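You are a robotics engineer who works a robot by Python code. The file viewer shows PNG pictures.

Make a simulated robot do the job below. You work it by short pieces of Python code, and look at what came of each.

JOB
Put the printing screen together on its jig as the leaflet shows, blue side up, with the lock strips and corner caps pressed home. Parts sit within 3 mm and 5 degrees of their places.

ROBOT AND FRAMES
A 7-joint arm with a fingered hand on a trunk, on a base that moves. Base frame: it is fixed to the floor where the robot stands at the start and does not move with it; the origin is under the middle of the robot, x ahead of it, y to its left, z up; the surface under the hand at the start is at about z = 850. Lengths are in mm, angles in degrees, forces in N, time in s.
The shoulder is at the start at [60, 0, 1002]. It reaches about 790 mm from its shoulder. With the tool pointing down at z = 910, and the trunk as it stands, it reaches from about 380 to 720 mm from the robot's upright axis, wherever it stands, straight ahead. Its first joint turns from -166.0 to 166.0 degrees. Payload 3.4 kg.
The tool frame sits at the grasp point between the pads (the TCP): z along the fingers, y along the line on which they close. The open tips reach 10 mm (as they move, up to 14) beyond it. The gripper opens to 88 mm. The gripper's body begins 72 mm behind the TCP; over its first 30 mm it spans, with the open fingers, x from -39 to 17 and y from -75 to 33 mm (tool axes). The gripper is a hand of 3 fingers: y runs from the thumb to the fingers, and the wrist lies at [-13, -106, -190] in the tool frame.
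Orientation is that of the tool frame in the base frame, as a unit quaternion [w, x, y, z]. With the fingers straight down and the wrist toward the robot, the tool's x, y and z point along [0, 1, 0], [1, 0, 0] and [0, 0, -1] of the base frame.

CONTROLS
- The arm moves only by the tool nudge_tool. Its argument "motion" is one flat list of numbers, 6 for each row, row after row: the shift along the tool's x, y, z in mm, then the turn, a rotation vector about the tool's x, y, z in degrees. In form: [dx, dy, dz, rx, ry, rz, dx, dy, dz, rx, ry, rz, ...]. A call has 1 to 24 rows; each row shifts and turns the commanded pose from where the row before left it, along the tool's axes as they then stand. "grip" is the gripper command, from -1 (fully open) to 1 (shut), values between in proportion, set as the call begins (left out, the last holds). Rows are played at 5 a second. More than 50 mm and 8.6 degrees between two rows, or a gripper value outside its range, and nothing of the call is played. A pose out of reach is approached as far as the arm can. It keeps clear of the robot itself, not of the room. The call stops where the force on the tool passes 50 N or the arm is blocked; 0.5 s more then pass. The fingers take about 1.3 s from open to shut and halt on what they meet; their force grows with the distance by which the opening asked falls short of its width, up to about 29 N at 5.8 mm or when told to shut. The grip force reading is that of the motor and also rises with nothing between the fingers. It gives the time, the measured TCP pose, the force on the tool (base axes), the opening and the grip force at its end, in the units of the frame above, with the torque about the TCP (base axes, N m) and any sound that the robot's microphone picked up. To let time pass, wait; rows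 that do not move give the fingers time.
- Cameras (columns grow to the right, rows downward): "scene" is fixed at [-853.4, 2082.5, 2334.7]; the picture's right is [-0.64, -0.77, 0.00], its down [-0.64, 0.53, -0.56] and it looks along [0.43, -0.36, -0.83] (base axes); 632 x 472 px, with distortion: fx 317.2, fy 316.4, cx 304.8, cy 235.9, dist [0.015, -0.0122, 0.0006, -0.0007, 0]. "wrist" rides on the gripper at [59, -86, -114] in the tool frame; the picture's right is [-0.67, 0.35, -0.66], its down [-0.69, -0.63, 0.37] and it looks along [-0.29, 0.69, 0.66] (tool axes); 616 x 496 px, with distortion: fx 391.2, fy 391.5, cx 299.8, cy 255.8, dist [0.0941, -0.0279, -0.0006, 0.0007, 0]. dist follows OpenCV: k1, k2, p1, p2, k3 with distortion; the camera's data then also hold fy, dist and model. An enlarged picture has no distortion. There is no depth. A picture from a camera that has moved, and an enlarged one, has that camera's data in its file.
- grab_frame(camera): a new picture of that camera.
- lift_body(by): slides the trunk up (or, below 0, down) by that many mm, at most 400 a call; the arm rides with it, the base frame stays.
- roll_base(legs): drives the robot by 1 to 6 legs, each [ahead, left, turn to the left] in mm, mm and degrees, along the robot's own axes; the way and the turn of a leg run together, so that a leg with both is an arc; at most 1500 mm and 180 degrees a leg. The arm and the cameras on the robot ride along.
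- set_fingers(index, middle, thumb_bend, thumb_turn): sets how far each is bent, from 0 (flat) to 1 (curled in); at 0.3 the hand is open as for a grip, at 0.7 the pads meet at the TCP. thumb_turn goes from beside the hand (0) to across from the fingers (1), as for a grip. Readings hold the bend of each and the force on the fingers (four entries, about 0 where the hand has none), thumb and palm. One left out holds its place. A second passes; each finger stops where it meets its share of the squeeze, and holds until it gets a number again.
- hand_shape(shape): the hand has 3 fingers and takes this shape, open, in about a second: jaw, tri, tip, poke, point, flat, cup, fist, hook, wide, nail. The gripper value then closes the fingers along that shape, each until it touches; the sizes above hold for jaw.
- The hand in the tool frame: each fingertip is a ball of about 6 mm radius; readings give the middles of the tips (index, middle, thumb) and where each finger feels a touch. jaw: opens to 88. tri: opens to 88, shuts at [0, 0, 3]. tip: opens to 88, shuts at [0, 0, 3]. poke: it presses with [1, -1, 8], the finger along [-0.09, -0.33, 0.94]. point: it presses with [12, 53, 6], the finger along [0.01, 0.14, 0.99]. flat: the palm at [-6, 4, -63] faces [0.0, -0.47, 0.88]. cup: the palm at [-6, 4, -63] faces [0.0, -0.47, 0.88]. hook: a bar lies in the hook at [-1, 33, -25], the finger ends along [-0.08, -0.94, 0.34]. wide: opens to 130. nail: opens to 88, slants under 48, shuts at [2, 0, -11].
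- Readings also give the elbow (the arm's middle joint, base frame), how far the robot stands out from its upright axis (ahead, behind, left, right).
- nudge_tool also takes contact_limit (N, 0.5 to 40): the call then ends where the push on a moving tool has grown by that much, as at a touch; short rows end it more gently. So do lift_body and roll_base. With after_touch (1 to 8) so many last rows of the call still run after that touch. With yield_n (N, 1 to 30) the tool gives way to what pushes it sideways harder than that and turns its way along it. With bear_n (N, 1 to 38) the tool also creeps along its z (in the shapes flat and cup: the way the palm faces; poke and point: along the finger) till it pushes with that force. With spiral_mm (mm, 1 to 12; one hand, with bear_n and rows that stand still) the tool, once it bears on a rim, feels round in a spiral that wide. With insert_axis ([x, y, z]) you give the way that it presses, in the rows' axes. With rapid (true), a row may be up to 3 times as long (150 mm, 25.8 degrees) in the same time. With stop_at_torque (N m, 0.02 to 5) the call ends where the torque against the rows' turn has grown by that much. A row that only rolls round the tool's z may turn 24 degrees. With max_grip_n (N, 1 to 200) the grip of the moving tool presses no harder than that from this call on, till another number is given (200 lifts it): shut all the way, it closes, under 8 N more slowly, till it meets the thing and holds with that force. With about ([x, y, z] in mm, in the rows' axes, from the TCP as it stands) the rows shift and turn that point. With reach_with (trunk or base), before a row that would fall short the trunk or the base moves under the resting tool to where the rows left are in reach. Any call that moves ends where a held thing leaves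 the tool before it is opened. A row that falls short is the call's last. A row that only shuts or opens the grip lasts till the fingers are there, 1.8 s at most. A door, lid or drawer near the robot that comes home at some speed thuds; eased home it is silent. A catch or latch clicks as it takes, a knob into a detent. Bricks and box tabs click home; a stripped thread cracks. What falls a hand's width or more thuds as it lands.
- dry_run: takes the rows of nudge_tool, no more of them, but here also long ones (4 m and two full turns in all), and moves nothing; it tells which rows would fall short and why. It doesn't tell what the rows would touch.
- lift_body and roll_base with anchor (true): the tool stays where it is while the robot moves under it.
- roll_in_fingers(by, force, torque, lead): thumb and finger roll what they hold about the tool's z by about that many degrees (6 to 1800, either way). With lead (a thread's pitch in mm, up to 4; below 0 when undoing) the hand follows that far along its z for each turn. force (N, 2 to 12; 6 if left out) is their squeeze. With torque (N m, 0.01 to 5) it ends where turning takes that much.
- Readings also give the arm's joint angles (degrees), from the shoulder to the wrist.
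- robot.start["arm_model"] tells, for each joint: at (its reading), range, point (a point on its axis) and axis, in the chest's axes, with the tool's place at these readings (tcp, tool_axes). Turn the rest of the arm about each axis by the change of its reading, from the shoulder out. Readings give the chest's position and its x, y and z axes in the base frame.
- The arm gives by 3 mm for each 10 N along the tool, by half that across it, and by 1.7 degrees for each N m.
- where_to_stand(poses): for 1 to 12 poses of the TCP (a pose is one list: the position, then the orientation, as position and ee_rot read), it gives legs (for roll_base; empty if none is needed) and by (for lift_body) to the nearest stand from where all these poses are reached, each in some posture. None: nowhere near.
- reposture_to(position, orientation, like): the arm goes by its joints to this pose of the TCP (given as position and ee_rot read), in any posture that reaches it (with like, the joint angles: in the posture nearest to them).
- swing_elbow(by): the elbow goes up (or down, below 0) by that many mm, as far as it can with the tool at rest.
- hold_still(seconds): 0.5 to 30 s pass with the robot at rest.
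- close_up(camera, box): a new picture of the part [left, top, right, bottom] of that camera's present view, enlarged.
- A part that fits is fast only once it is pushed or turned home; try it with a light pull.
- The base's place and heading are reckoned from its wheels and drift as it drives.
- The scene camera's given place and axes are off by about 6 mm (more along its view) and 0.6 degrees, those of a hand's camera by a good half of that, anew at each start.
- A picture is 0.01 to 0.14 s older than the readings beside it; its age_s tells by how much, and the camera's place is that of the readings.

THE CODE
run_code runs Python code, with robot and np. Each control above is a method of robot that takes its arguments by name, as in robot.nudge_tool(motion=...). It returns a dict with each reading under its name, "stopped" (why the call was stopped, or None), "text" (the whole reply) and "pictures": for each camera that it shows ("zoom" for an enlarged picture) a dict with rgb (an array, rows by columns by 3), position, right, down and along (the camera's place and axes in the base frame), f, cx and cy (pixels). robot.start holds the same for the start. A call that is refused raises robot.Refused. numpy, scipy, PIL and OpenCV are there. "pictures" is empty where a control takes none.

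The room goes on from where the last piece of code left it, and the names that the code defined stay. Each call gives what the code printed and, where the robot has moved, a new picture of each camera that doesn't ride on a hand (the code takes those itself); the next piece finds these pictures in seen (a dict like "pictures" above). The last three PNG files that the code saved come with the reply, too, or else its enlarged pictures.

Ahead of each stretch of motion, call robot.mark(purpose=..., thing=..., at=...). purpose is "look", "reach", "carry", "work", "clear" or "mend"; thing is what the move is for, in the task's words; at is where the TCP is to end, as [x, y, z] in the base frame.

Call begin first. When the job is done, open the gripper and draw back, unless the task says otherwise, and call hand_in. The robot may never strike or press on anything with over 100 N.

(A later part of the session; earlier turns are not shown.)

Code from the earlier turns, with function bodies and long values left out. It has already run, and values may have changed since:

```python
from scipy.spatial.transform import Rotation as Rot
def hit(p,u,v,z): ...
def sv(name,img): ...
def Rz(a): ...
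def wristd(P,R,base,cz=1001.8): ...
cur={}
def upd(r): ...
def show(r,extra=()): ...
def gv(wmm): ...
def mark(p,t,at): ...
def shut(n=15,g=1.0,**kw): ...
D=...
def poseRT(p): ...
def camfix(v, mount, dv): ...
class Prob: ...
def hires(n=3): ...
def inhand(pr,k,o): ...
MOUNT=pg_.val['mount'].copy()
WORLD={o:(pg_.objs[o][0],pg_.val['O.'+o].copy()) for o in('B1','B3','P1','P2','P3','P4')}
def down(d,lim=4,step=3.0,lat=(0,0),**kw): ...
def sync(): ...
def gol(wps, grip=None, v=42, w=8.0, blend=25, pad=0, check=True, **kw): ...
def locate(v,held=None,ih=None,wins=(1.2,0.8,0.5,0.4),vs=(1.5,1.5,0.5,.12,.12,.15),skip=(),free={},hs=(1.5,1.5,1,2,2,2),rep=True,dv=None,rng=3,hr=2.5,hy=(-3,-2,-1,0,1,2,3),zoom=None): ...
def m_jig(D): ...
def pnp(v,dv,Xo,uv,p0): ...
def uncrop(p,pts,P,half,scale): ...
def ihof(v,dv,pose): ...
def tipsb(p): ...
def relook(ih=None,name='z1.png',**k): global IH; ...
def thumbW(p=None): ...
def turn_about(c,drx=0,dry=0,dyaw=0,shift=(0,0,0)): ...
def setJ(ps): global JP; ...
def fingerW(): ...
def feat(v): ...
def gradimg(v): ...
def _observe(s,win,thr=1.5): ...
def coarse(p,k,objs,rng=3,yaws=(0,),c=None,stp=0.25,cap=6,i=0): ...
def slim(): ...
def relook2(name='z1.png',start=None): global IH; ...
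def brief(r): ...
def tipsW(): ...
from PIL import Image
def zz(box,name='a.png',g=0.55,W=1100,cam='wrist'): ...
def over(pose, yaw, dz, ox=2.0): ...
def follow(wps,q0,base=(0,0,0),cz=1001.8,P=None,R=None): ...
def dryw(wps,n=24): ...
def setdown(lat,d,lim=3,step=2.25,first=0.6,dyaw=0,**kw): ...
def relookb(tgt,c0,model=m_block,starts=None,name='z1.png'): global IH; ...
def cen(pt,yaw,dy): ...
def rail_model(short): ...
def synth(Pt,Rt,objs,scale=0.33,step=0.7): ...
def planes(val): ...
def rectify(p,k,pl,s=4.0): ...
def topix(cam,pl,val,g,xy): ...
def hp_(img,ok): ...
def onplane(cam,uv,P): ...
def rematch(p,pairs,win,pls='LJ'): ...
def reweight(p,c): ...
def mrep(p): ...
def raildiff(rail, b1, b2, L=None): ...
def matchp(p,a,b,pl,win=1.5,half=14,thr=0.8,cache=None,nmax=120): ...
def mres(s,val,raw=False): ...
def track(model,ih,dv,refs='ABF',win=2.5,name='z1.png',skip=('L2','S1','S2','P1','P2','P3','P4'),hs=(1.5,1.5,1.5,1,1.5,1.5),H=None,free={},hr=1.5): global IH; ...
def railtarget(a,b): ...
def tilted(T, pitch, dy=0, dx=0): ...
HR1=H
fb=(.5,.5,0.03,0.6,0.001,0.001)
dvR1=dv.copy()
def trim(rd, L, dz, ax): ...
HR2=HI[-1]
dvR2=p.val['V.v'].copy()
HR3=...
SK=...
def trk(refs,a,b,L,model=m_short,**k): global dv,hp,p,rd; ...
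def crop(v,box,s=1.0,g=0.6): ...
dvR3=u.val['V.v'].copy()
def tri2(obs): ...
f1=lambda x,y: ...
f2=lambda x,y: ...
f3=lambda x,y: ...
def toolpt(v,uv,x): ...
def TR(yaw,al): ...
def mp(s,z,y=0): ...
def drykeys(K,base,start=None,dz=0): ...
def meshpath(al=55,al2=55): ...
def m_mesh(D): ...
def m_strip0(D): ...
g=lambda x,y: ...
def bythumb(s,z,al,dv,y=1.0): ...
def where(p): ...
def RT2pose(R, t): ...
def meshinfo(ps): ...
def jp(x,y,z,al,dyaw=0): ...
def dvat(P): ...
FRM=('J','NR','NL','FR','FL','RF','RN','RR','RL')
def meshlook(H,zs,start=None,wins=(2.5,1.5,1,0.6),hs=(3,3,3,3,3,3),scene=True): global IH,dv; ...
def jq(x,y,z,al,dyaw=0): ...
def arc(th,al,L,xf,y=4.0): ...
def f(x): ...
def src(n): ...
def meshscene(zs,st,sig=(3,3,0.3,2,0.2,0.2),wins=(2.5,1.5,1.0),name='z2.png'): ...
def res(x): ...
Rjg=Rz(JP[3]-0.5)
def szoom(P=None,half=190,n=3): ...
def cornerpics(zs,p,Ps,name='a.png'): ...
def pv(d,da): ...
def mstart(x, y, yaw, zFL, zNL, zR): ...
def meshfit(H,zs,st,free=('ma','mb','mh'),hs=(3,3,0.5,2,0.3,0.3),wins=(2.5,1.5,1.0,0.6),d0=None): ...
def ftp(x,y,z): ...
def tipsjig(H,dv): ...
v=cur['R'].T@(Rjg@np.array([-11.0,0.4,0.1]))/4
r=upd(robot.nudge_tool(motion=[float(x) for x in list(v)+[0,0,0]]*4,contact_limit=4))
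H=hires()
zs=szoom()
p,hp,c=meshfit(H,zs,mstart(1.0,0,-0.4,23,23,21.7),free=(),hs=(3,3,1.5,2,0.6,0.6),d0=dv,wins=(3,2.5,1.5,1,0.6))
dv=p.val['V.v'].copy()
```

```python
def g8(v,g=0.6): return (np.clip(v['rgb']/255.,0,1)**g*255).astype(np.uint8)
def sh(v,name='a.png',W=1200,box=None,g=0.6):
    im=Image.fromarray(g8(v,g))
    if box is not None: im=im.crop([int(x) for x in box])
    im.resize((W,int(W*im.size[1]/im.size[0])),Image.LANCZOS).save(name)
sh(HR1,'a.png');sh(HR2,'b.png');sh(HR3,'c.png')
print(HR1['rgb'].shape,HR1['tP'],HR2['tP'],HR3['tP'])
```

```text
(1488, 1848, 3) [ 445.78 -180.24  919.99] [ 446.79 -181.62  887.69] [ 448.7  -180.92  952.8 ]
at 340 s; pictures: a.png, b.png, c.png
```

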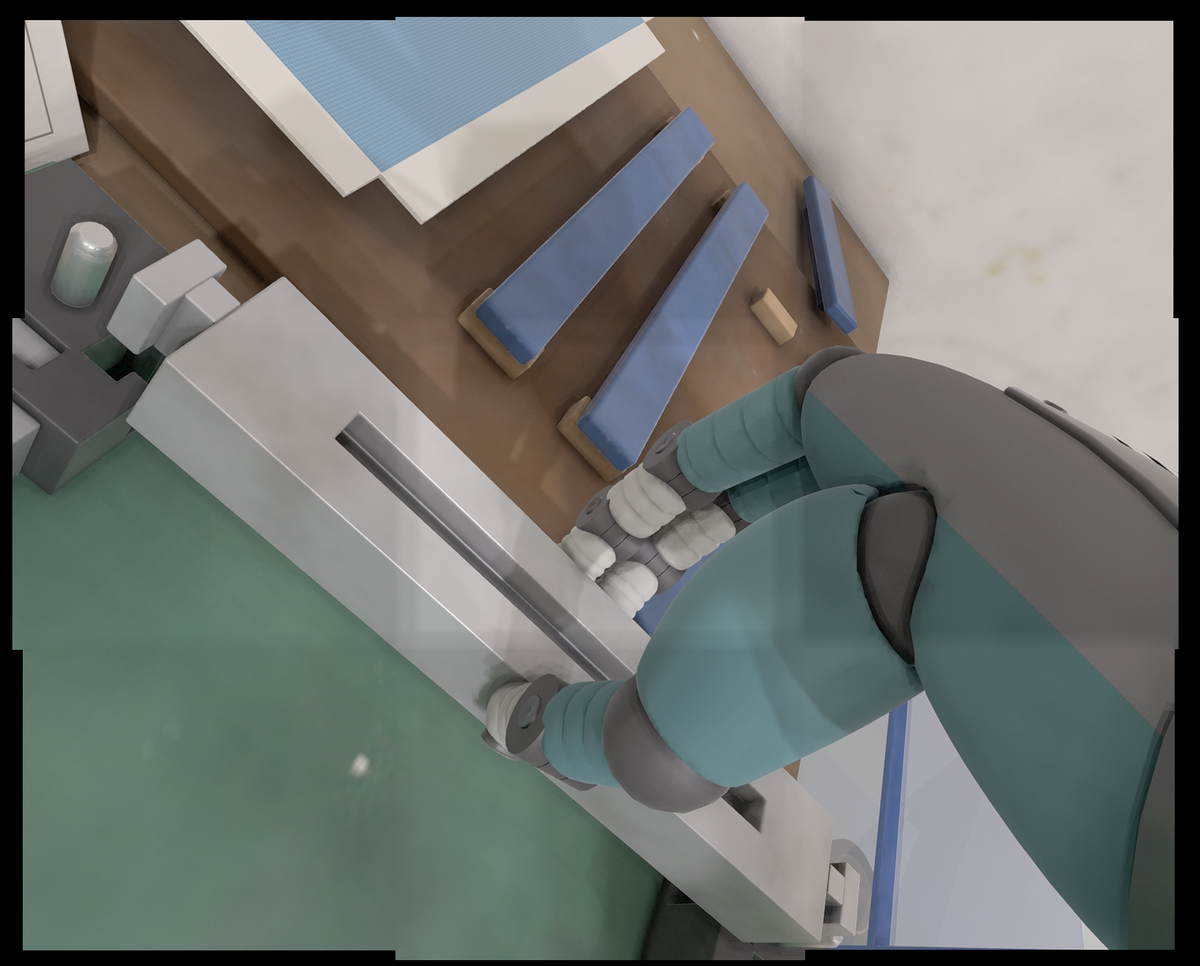

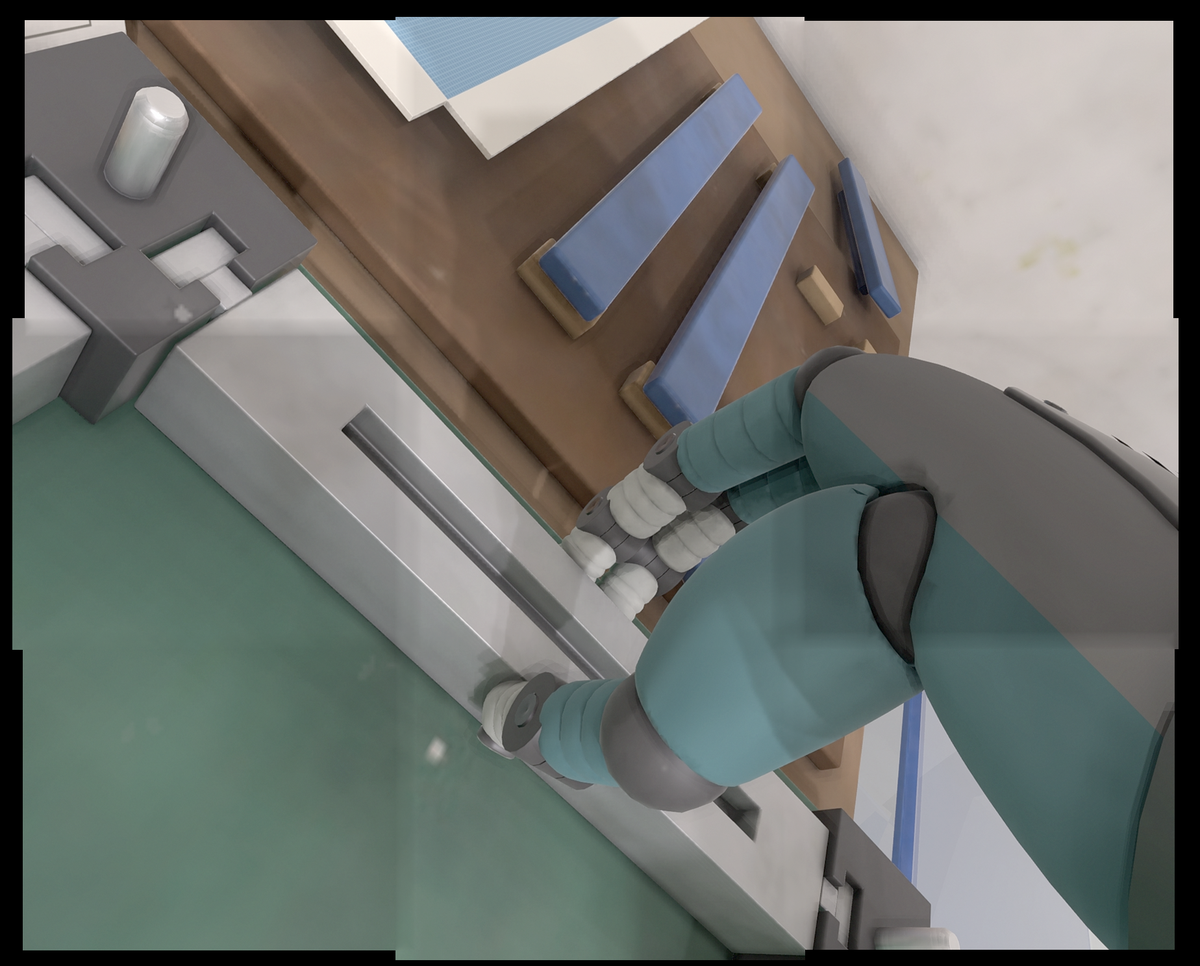

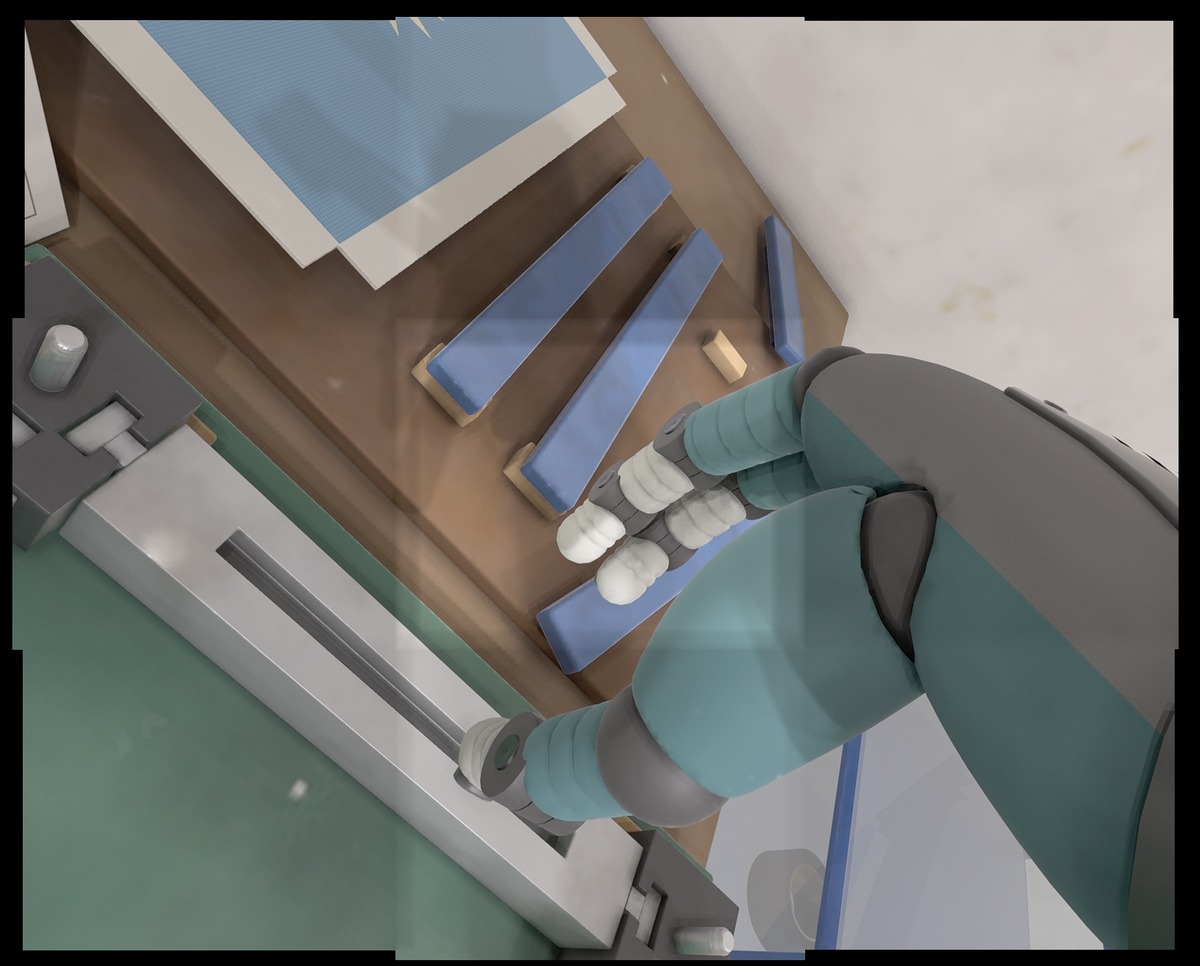

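```python
Pc,Rc=sync()
q=WORLD['Q1'][1];dq=dvat(q[:3])
Pq,Rq=over(np.r_[q[:3]-dq[:3]],q[3]-dq[5],32,ox=1.7)
roll=np.array([62,-2.]);rv=Rz(-1.5)@np.r_[roll,0]
P1=Pq-rv
mark('clear','mesh',Pc+[0,0,40])
W=[(Pc+np.array([1.5,0,14]),Rc),(Pc+np.array([-12,-20,50]),Rc),(np.array([452,-250,955.]),Rq),(P1,Rq)]
print(Pq,P1,wristd(P1,Rq,(-147,-146,-1.5),981))
mark('reach','long lock strip',Pq)
r=gol(W,grip=None,v=42,w=5,blend=30)
```

```text
[ 515.03 -402.27  909.56] [ 453.1  -398.64  909.56] 529.3657172128779
t 346.0 P [454.5, -400.9, 908.3] yaw 6.32 tilt [-0.16 -0.01] F [0.8, -0.8, 0.7] T [-0.02, 0.0, -0.01] w 81.4 gf 0.1 stop: None
   | joints allow a turn about the tool's z of: [100.0, -20.0]
   aim [ 453.1  -398.64  909.56] rows 14 joints [32.3, 47.1, 2.9, 55.4, 26.2, 50.5, -50.7]
at 346 s; pictures: scene
```

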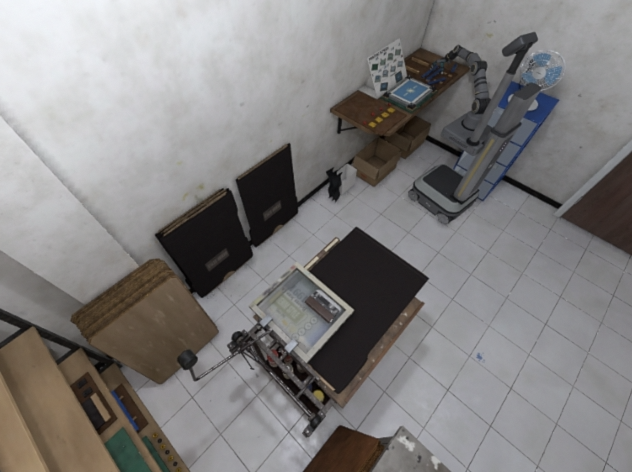

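```python
HQ0=hires();sh(HQ0,'a.png')
r=upd(robot.roll_base(legs=[[61,-1,0]]));show(r);print(r['robot x, y, heading'],r['chest position'])
HQ1=hires();sh(HQ1,'b.png')
```

```text
t 352.4 P [515.2, -404.6, 908.6] yaw 6.32 tilt [-0.17  0.15] F [-0.3, -0.6, 0.0] T [0.01, 0.01, 0.02] w 81.4 gf 0.0 stop: None
[-89.7, -149.1, -1.6] [-90.6, -146.3, 979.9]
at 354 s; pictures: scene, a.png, b.png
```

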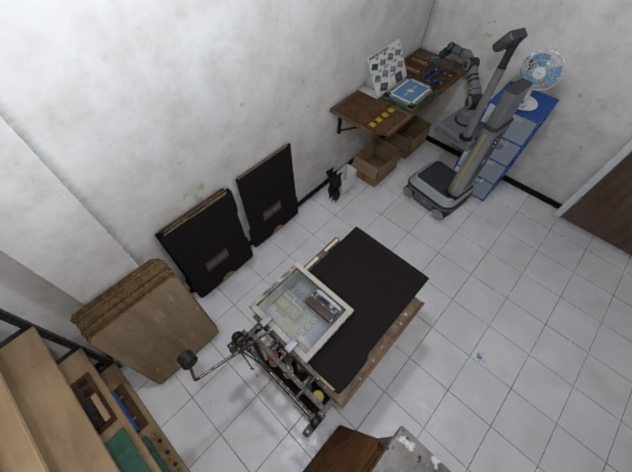

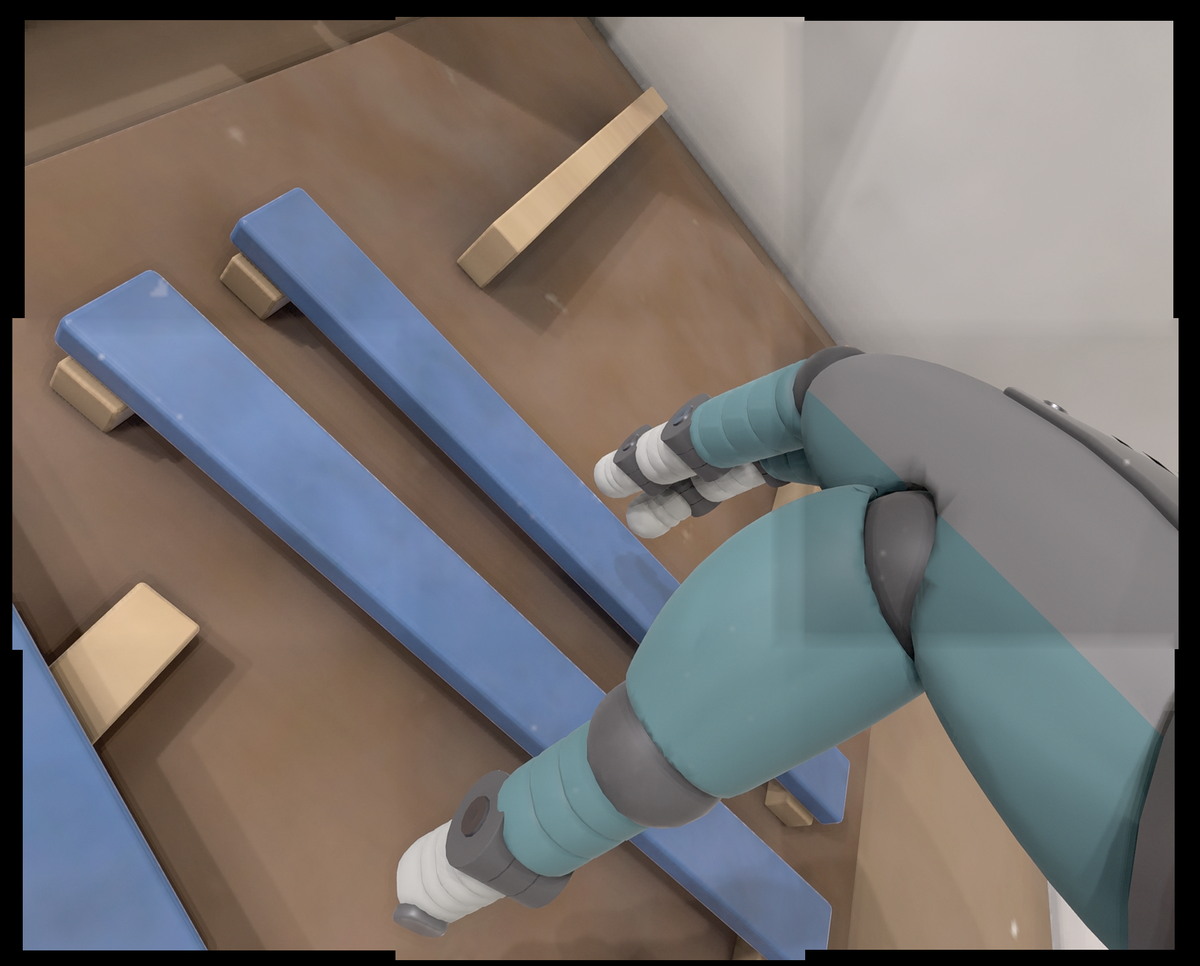

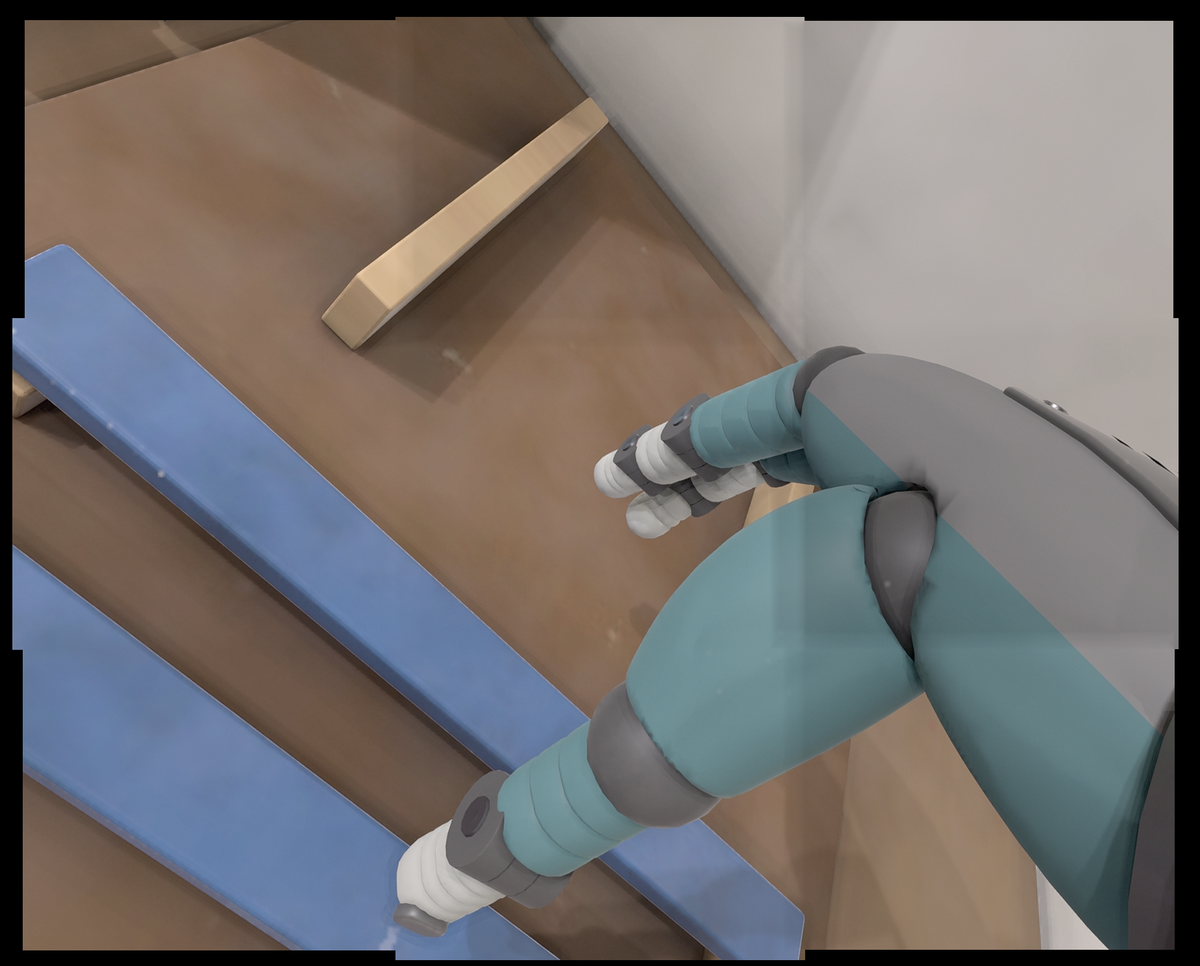

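```python
p=Prob()
for k,v,d in [('r1',HR1,dvR1),('r2',HR2,dvR2),('r3',HR3,dvR3)]:
    p.view(k,v,(0.3,0.3,0.2,.08,.08,.08));p.val['V.'+k]=np.array(d,float);p.pri['V.'+k]=np.array(d,float)
for k,v in [('a',HQ0),('b',HQ1)]:
    d=dvat(v['tP']);p.view(k,v,(2,2,0.7,.12,.12,.25));p.val['V.'+k]=d.copy();p.pri['V.'+k]=d.copy()
for o in ('Q1','Q2'):p.obj(o,m_strip0,WORLD[o][1],sig=(3,3,2,1,0.001,0.001))
for k in 'ab':
    d=coarse(p,k,['Q1','Q2'],4);p.val['V.'+k][:2]-=d[:2];print(d)
p.dims(('qw','ql','qt'),1.5)
p.solve((2.5,1.5,1,0.6));p.report(('V.','O.','D.'))
sv('z1.png',p.draw('a',scale=0.6));sv('z2.png',p.draw('b',scale=0.6))
```

```text
[-1. -1.  0.]
[-0.25 -0.5   0.  ]
V.r1 [-1.13  2.54  0.07  0.02  0.03  0.1 ] +- [0.2  0.28 0.18 0.05 0.07 0.05]
V.r2 [-0.69  3.21  0.6   0.05  0.01 -0.  ] +- [0.2  0.28 0.18 0.05 0.07 0.05]
V.r3 [-0.7   3.42  0.12  0.01  0.04  0.03] +- [0.21 0.27 0.18 0.05 0.07 0.05]
V.a [ 2.45  6.65 -0.24  0.04 -0.01  0.58] +- [0.69 1.06 0.44 0.1  0.11 0.1 ]
V.b [ 1.85  6.46 -0.43  0.02  0.02  0.47] +- [0.45 1.06 0.39 0.11 0.12 0.09]
O.Q1 [ 517.35 -398.46  876.24    6.9    -0.     -0.  ] +- [0.26 1.03 0.56 0.05 0.   0.  ]
O.Q2 [ 467.8  -404.48  876.34    6.94    0.      0.  ] +- [0.26 1.08 0.57 0.05 0.   0.  ]
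D.qw [12.04] +- [0.05]
D.ql [126.56] +- [0.47]
D.qt [7.33] +- [0.18]
r1/Q1:148,0.04 r1/Q2:134,0.04 r2/Q1:138,0.02 r2/Q2:124,0.04 r3/Q1:149,0.05 r3/Q2:137,0.02 a/Q1:88,0.07 a/Q2:96,0.02 b/Q1:89,0.01 b/Q2:34,0.11
at 354 s; pictures: z1.png, z2.png
```

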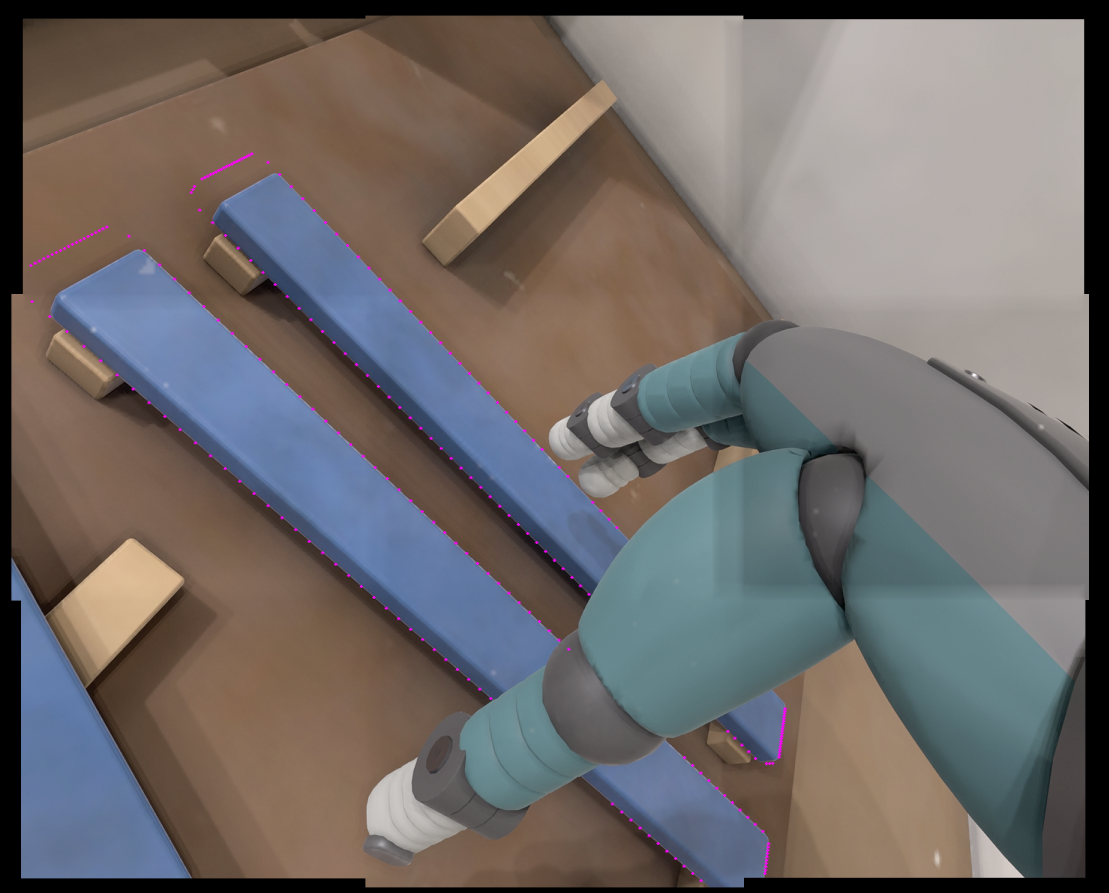

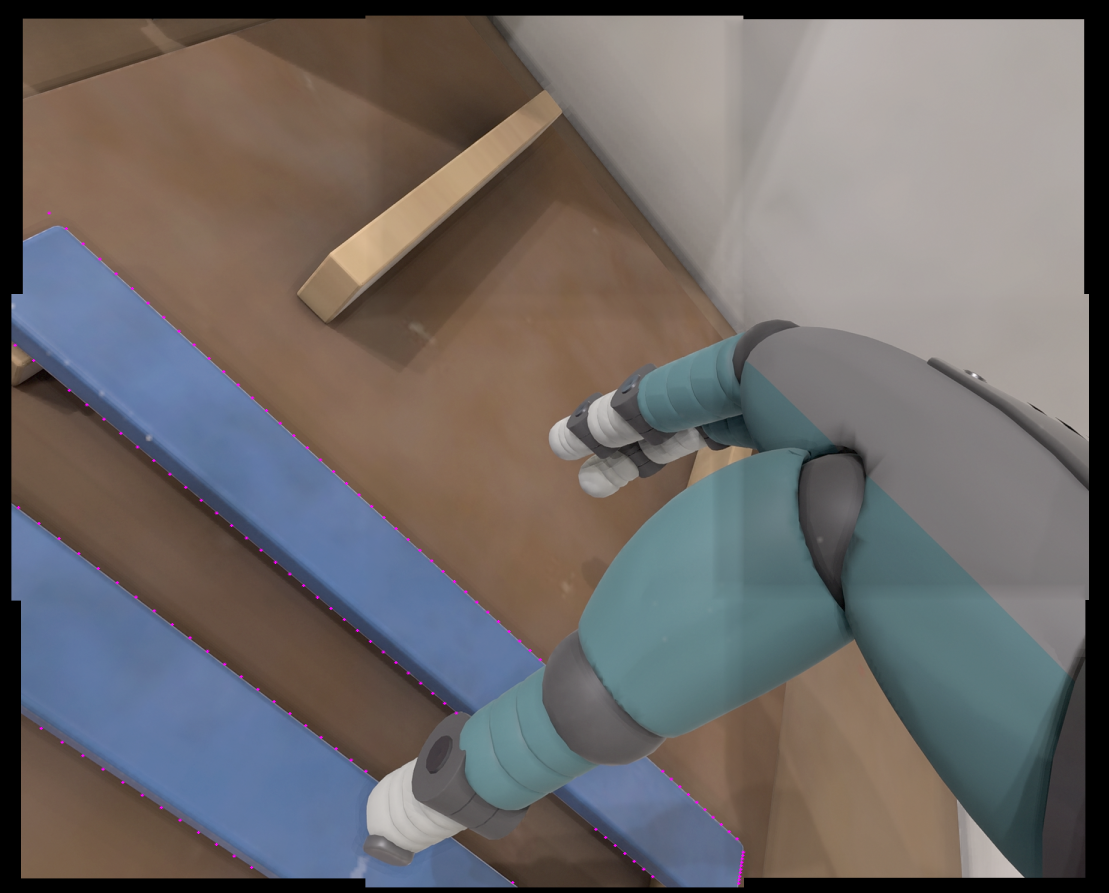

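```python
ca=camfix(HQ0,MOUNT,p.val['V.a']);cb=camfix(HQ1,MOUNT,p.val['V.b'])
s=1848/1200
for nm,(u,v) in dict(Q1Lfar=(299,186),Q1Lnear=(233,226),Q1Rfar=(851,762),Q1Rnear=(843,822),Q2Lfar=(153,268),Q2Lnear=(57,318),Q2Rfar=(832,908)).items():
    print(nm,hit(ca,u*s,v*s,876.3).round(1))
print(hit(cb,66*s,242*s,876.3),hit(cb,806*s,916*s,876.3))
for o in ('Q1','Q2'):
    R,t=poseRT(p.val['O.'+o]);print(o,(np.array([[12,126.5,0],[12,-126.5,0]])@R.T+t).round(1))
zq=szoom(np.array([470,-430,876.]),190,2)
u=Prob();u.view('s',zq,(5,5,5,.01,.01,.01))
for o in ('Q1','Q2'):u.obj(o,m_strip0,p.val['O.'+o],sig=0)
for k in FRM:u.obj(k,*WORLD[k],sig=0)
u.val['V.s'][:3]=[-2.4,1,-1.6]
sv('z2.png',u.draw('s',scale=1.9,step=5));sv('z1.png',p.draw('r3',scale=0.6))
```

```text
Q1Lfar [ 514.1 -278.6  876.3]
Q1Lnear [ 488.9 -282.3  876.3]
Q1Rfar [ 544.3 -522.6  876.3]
Q1Rnear [ 521.7 -525.   876.3]
Q2Lfar [ 465.  -284.7  876.3]
Q2Lnear [ 441.8 -287.   876.3]
Q2Rfar [ 494.  -528.2  876.3]
[ 514.51 -278.31  876.3 ] [ 543.9  -522.53  876.3 ]
Q1 [[ 514.1 -271.4  876.2]
 [ 544.5 -522.6  876.2]]
Q2 [[ 464.4 -277.5  876.3]
 [ 495.  -528.6  876.3]]
at 356 s; pictures: z2.png, z1.png
```

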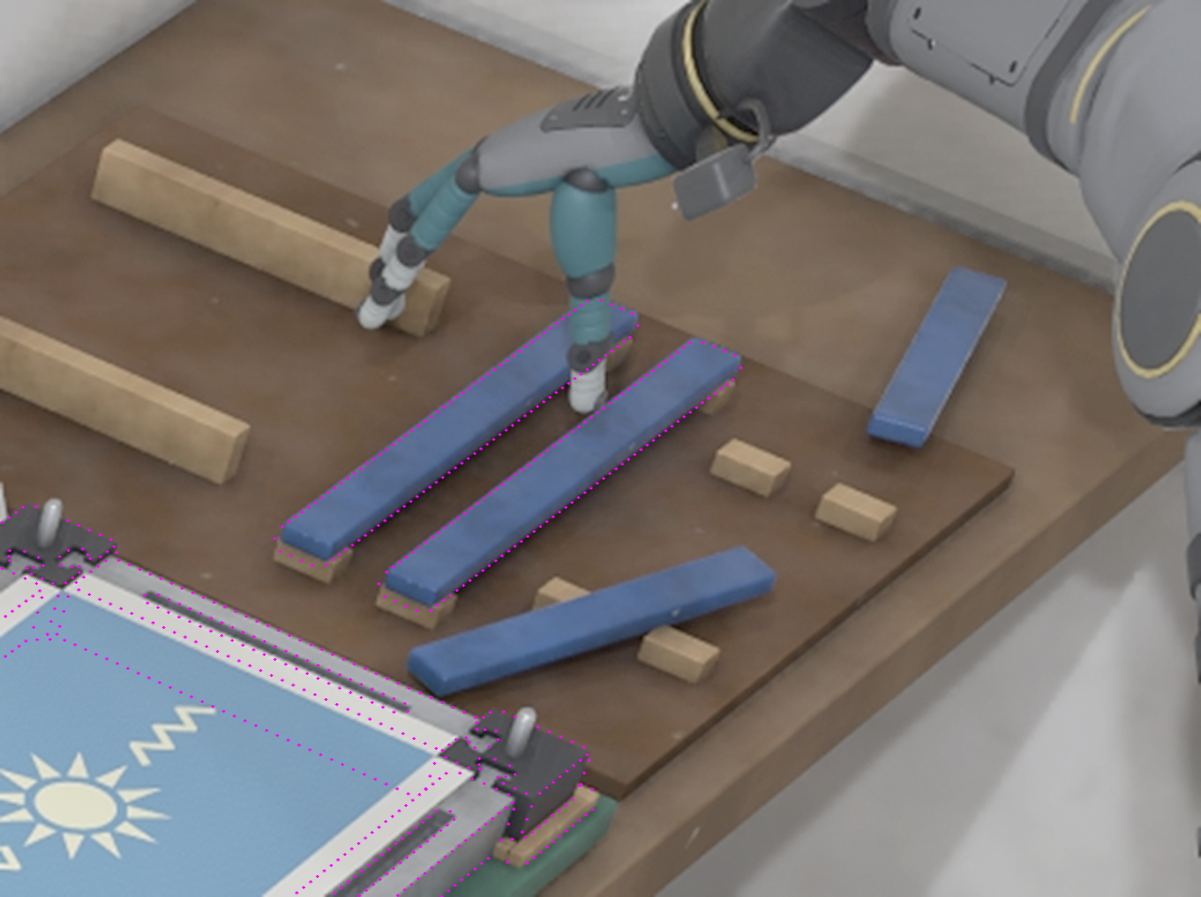

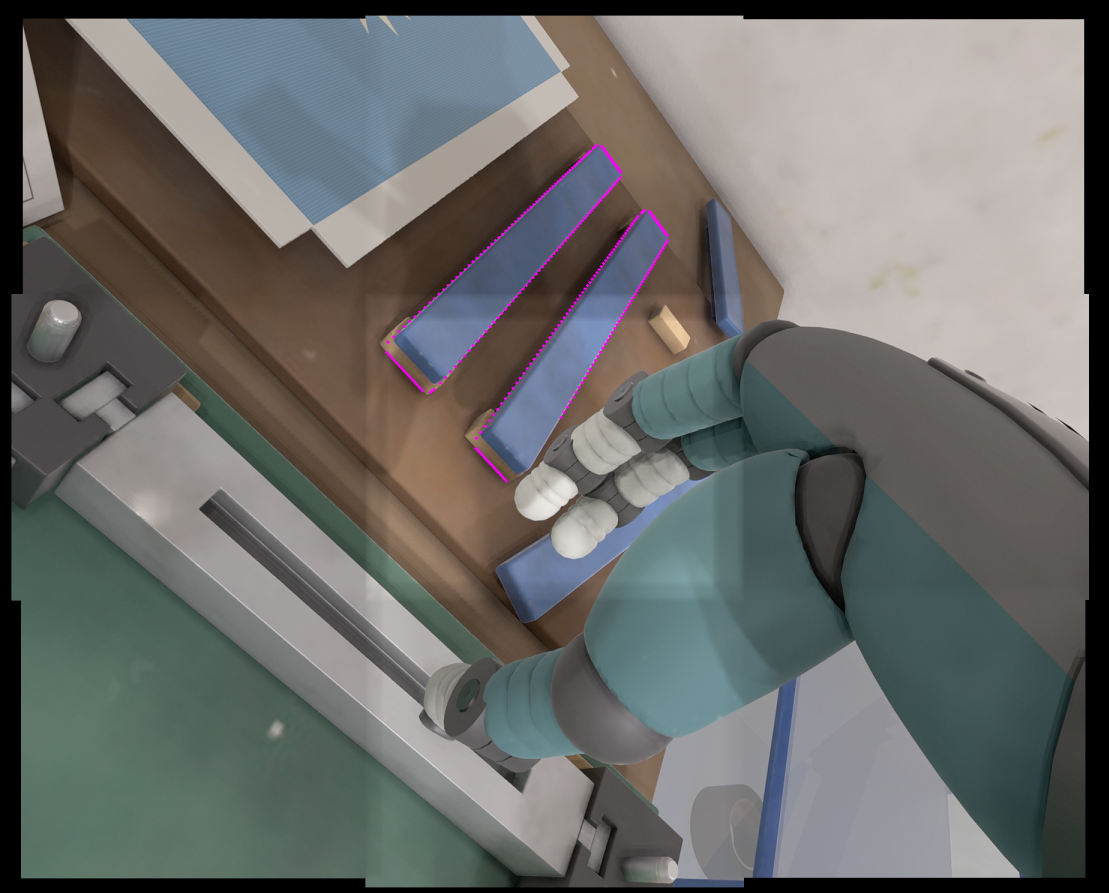

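```python
D['ql']=123.0
for o in ('Q1','Q2'):
    ps=p.val['O.'+o].copy();ps[:3]+=Rz(ps[3])@[0,-3.6,0];WORLD[o]=(m_strip0,ps)
va,vb=p.val['V.a'].copy(),p.val['V.b'].copy()
p=Prob()
for k,v,d in [('r1',HR1,dvR1),('r2',HR2,dvR2),('r3',HR3,dvR3)]:
    p.view(k,v,(0.3,0.3,0.2,.08,.08,.08));p.val['V.'+k]=np.array(d,float);p.pri['V.'+k]=np.array(d,float)
for k,v,d0 in [('a',HQ0,va),('b',HQ1,vb)]:
    d=dvat(v['tP']);p.view(k,v,(2,2,0.7,.12,.12,.25));p.val['V.'+k]=d0.copy();p.pri['V.'+k]=d.copy()
for o in ('Q1','Q2'):p.obj(o,m_strip0,WORLD[o][1],sig=(3,3,2,1,0.001,0.001))
p.dims(('qw','ql','qt','rq'),1.5)
p.solve((1.5,1,0.6));p.report(('V.','O.','D.'))
sv('z1.png',p.draw('a',scale=0.6));sv('z2.png',p.draw('r3',scale=0.6))
ca=camfix(HR2,MOUNT,p.val['V.r2'])
sh(HR2,'a.png',W=700,box=(1260,220,1420,520),g=0.45)
```

```text
V.r1 [-1.18  2.8   0.   -0.03  0.03  0.11] +- [0.2  0.24 0.17 0.04 0.07 0.05]
V.r2 [-0.65  3.09  0.63  0.03  0.   -0.  ] +- [0.2  0.25 0.17 0.04 0.07 0.05]
V.r3 [-0.69  3.32  0.17 -0.01  0.04  0.03] +- [0.2  0.23 0.18 0.05 0.07 0.05]
V.a [ 2.26  6.08 -0.34  0.05 -0.02  0.56] +- [0.51 0.86 0.34 0.1  0.11 0.09]
V.b [ 1.9   5.52 -0.75  0.04  0.01  0.48] +- [0.36 0.89 0.34 0.11 0.12 0.09]
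O.Q1 [ 517.77 -402.42  876.47    6.9    -0.     -0.  ] +- [0.26 1.02 0.57 0.05 0.   0.  ]
O.Q2 [ 468.12 -408.43  876.6     6.92    0.      0.  ] +- [0.26 1.04 0.57 0.05 0.   0.  ]
D.qw [12.12] +- [0.06]
D.ql [123.27] +- [0.44]
D.qt [8.41] +- [0.48]
D.rq [1.72] +- [0.41]
r1/Q1:148,0.02 r1/Q2:137,0.03 r2/Q1:148,0.03 r2/Q2:130,0.03 r3/Q1:148,0.03 r3/Q2:138,0.02 a/Q1:105,0.05 a/Q2:110,0.03 b/Q1:97,0.02 b/Q2:33,0.04
at 356 s; pictures: z1.png, z2.png, a.png
```

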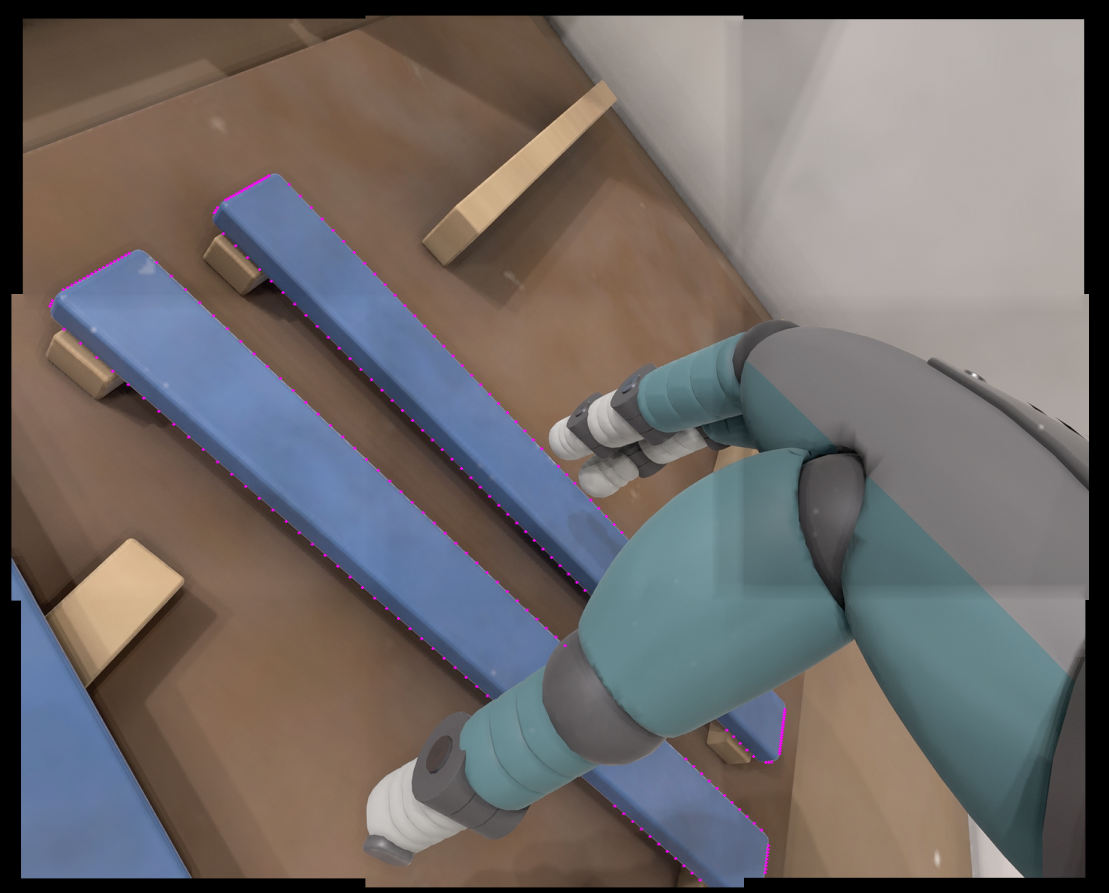

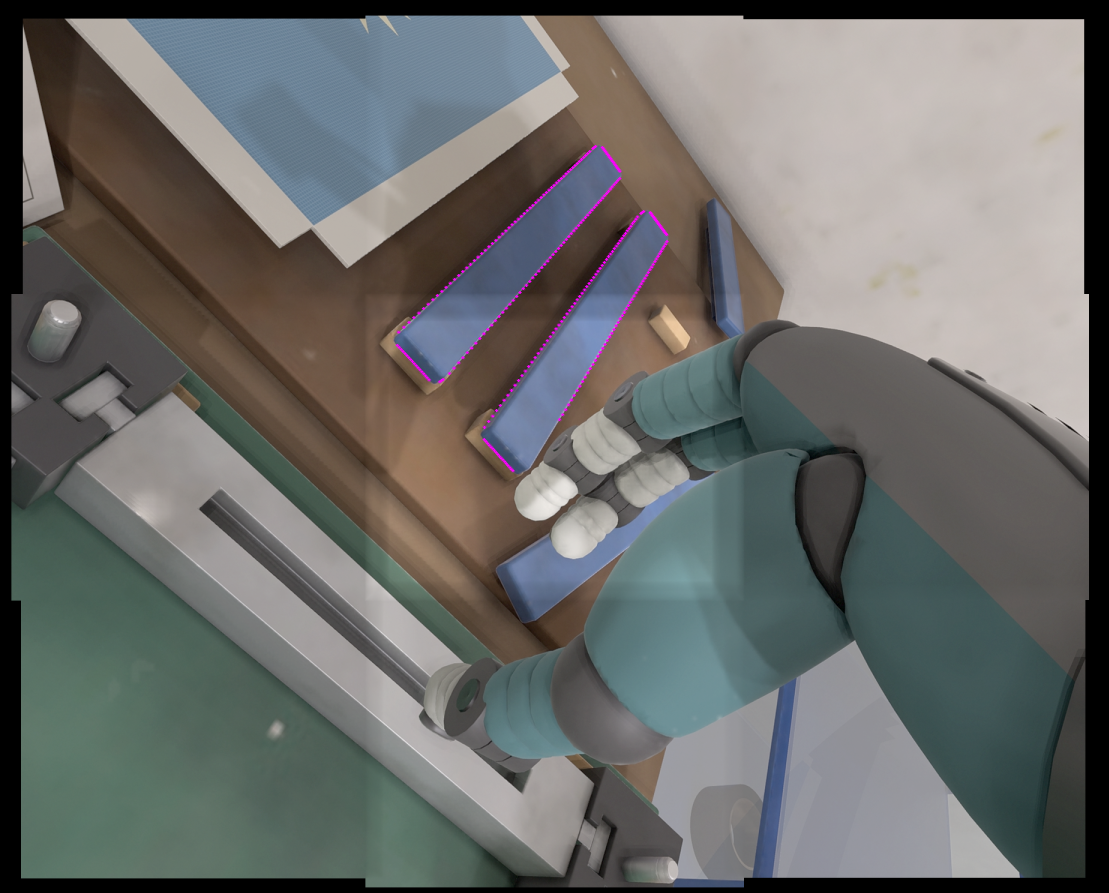

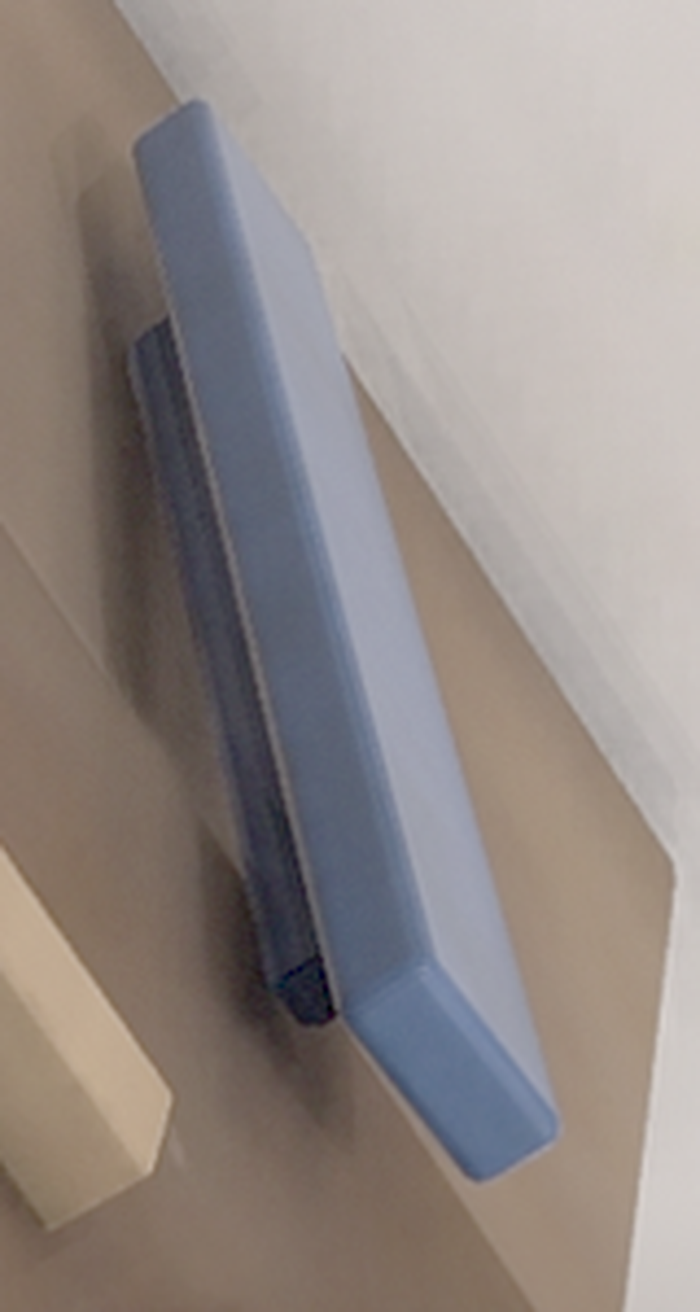

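```python
D['ql']=123.1;D['qw']=12.08;D['qt']=8.1;D['rq']=1.4
for o in ('Q1','Q2'):WORLD[o]=(m_strip0,p.val['O.'+o].copy())
dv=p.val['V.b'].copy();dvQ=dv.copy()
q=WORLD['Q1'][1]
Pq,Rq=over(np.r_[q[:3]-dv[:3]],q[3]-dv[5],0.6,ox=1.7)
print(Pq)
mark('reach','long lock strip',Pq)
r=gol([(Pq+[0,0,14],Rq),(Pq,Rq)],grip=gv(36),v=7,w=3,blend=6,pad=1)
print(r['fingertips'])
def seeparts(objs,dv,H=None,free={},vs=(2,2,1.0,.12,.12,.25),wins=(1.5,1,0.6),name='z1.png',rng=3,scale=0.55):
    H=hires() if H is None else H
    p=Prob();p.view('v',H,vs);p.val['V.v']=np.array(dv,float);p.pri['V.v']=np.array(dv,float)
    for o in objs:p.obj(o,*WORLD[o],sig=free.get(o,0))
    if rng:
        d=coarse(p,'v',[o for o in objs if o not in free],rng);p.val['V.v'][:2]-=d[:2]
    p.solve(wins);p.report(('V.',)+tuple('O.'+o for o in free))
    if name:sv(name,p.draw('v',scale=scale))
    return p,H
def tipsin(p,o,H):
    R,t=poseRT(p.val['O.'+o]);d=p.val['V.v'];Rv=Rot.from_rotvec(d[3:],degrees=True).as_matrix()
    return ((np.array(cur['r']['fingertips'])@(Rv@H['tR']).T+H['tP']+d[:3]-t)@R).round(1)
p,H=seeparts(['Q1','Q2'],dv);print(tipsin(p,'Q1',H))
```

```text
[ 515.68 -406.25  877.81]
t 358.5 P [516.4, -405.9, 876.5] yaw 6.16 tilt [-0.17  0.15] F [0.0, -0.1, 0.6] T [-0.01, -0.01, 0.03] w 36.3 gf 0.1 stop: None
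   | joints allow a turn about the tool's z of: [100.0, -20.0]
   aim [ 515.68 -406.25  877.81] rows 7 joints [32.9, 48.8, 3.9, 58.3, 27.0, 46.2, -53.1]
[[4.6, 23.4, 2.3], [-9.1, 22.6, 3.1], [-0.1, -24.2, 1.9]]
V.v [1.45 5.96 0.3  0.06 0.01 0.58] +- [0.15 0.25 0.25 0.1  0.12 0.09]
v/Q1:91,0.01 v/Q2:47,0.03
[[ 23.5   7.   -1.8]
 [ 22.7  -6.7  -2.5]
 [-24.1   2.5  -1.2]]
at 359 s; pictures: scene, z1.png
```

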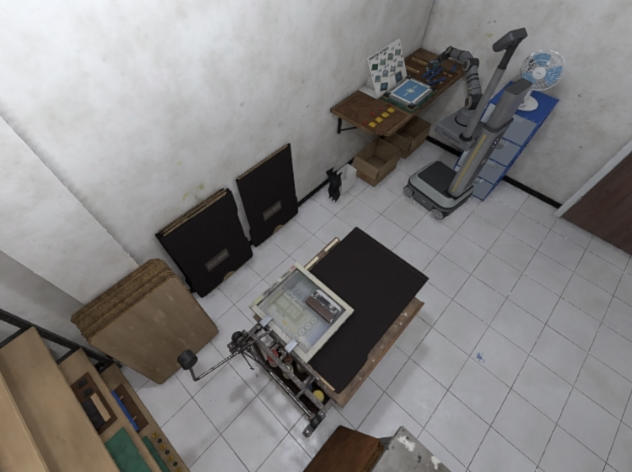

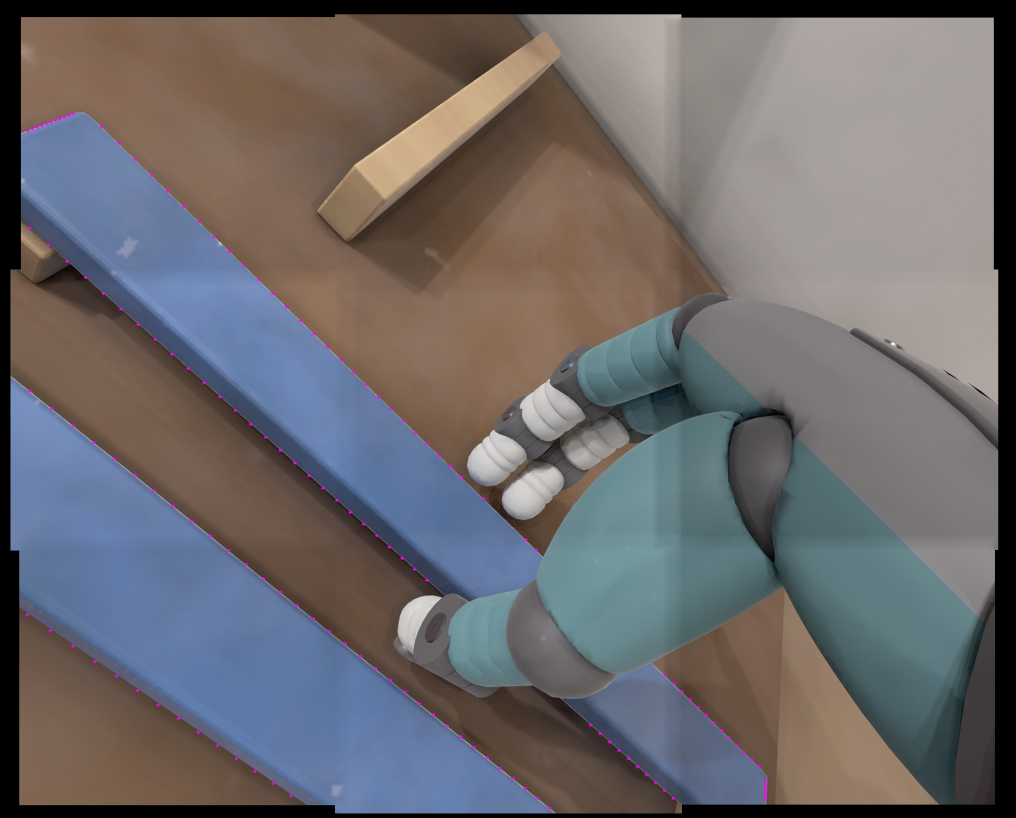

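```python
dv=p.val['V.v'].copy()
r=upd(robot.nudge_tool(motion=[0,0.4,2.3,0,0,0]));show(r)
r=shut(15)
H=hires()
p,H=seeparts(['Q1','Q2'],dv,H=H,free={'Q1':(1.5,0.7,0.3,1,0.3,2)},vs=(1,0.7,1,.12,.12,.15));print(tipsin(p,'Q1',H))
IH=inhand(p,'v','Q1');dv=p.val['V.v'].copy()
```

```text
t 359.1 P [517.3, -408.1, 875.1] yaw 6.32 tilt [-0.17  0.15] F [-0.3, 0.5, 0.5] T [-0.01, 0.02, 0.01] w 36.2 gf 0.1 stop: None
   | joints allow a turn about the tool's z of: [100.0, -20.0]
t 360.6 P [517.3, -408.1, 874.6] yaw 6.32 tilt [-0.17  0.15] F [-1.2, 0.9, -0.5] T [-0.01, 0.02, 0.03] w 21.3 gf 14.9 stop: None
   | mean force: [0.18, 0.03, -0.03]
   | finger forces: [8.6, 4.9, 0.0, 0.0, 13.5, 0.0]
   | fingertips: [[4.9, 15.0, 3.0], [-9.0, 16.1, 3.8], [0.4, -16.4, 2.5]]
   | touch: [[5.1, 12.1, 3.6], [-9.8, 12.2, 3.5], [0.0, -12.0, 2.3]]
   | joints allow a turn about the tool's z of: [100.0, -20.0]
V.v [1.36 6.09 0.68 0.08 0.02 0.57] +- [0.19 0.55 0.49 0.11 0.12 0.1 ]
O.Q1 [ 519.36 -402.51  876.52    6.68   -0.03    0.06] +- [0.25 0.55 0.29 0.22 0.24 0.94]
v/Q1:87,0.01 v/Q2:46,0.04
[[ 13.9   5.9  -4.4]
 [ 15.1  -8.   -5.2]
 [-17.5   1.4  -3.8]]
at 361 s; pictures: scene, z1.png
```

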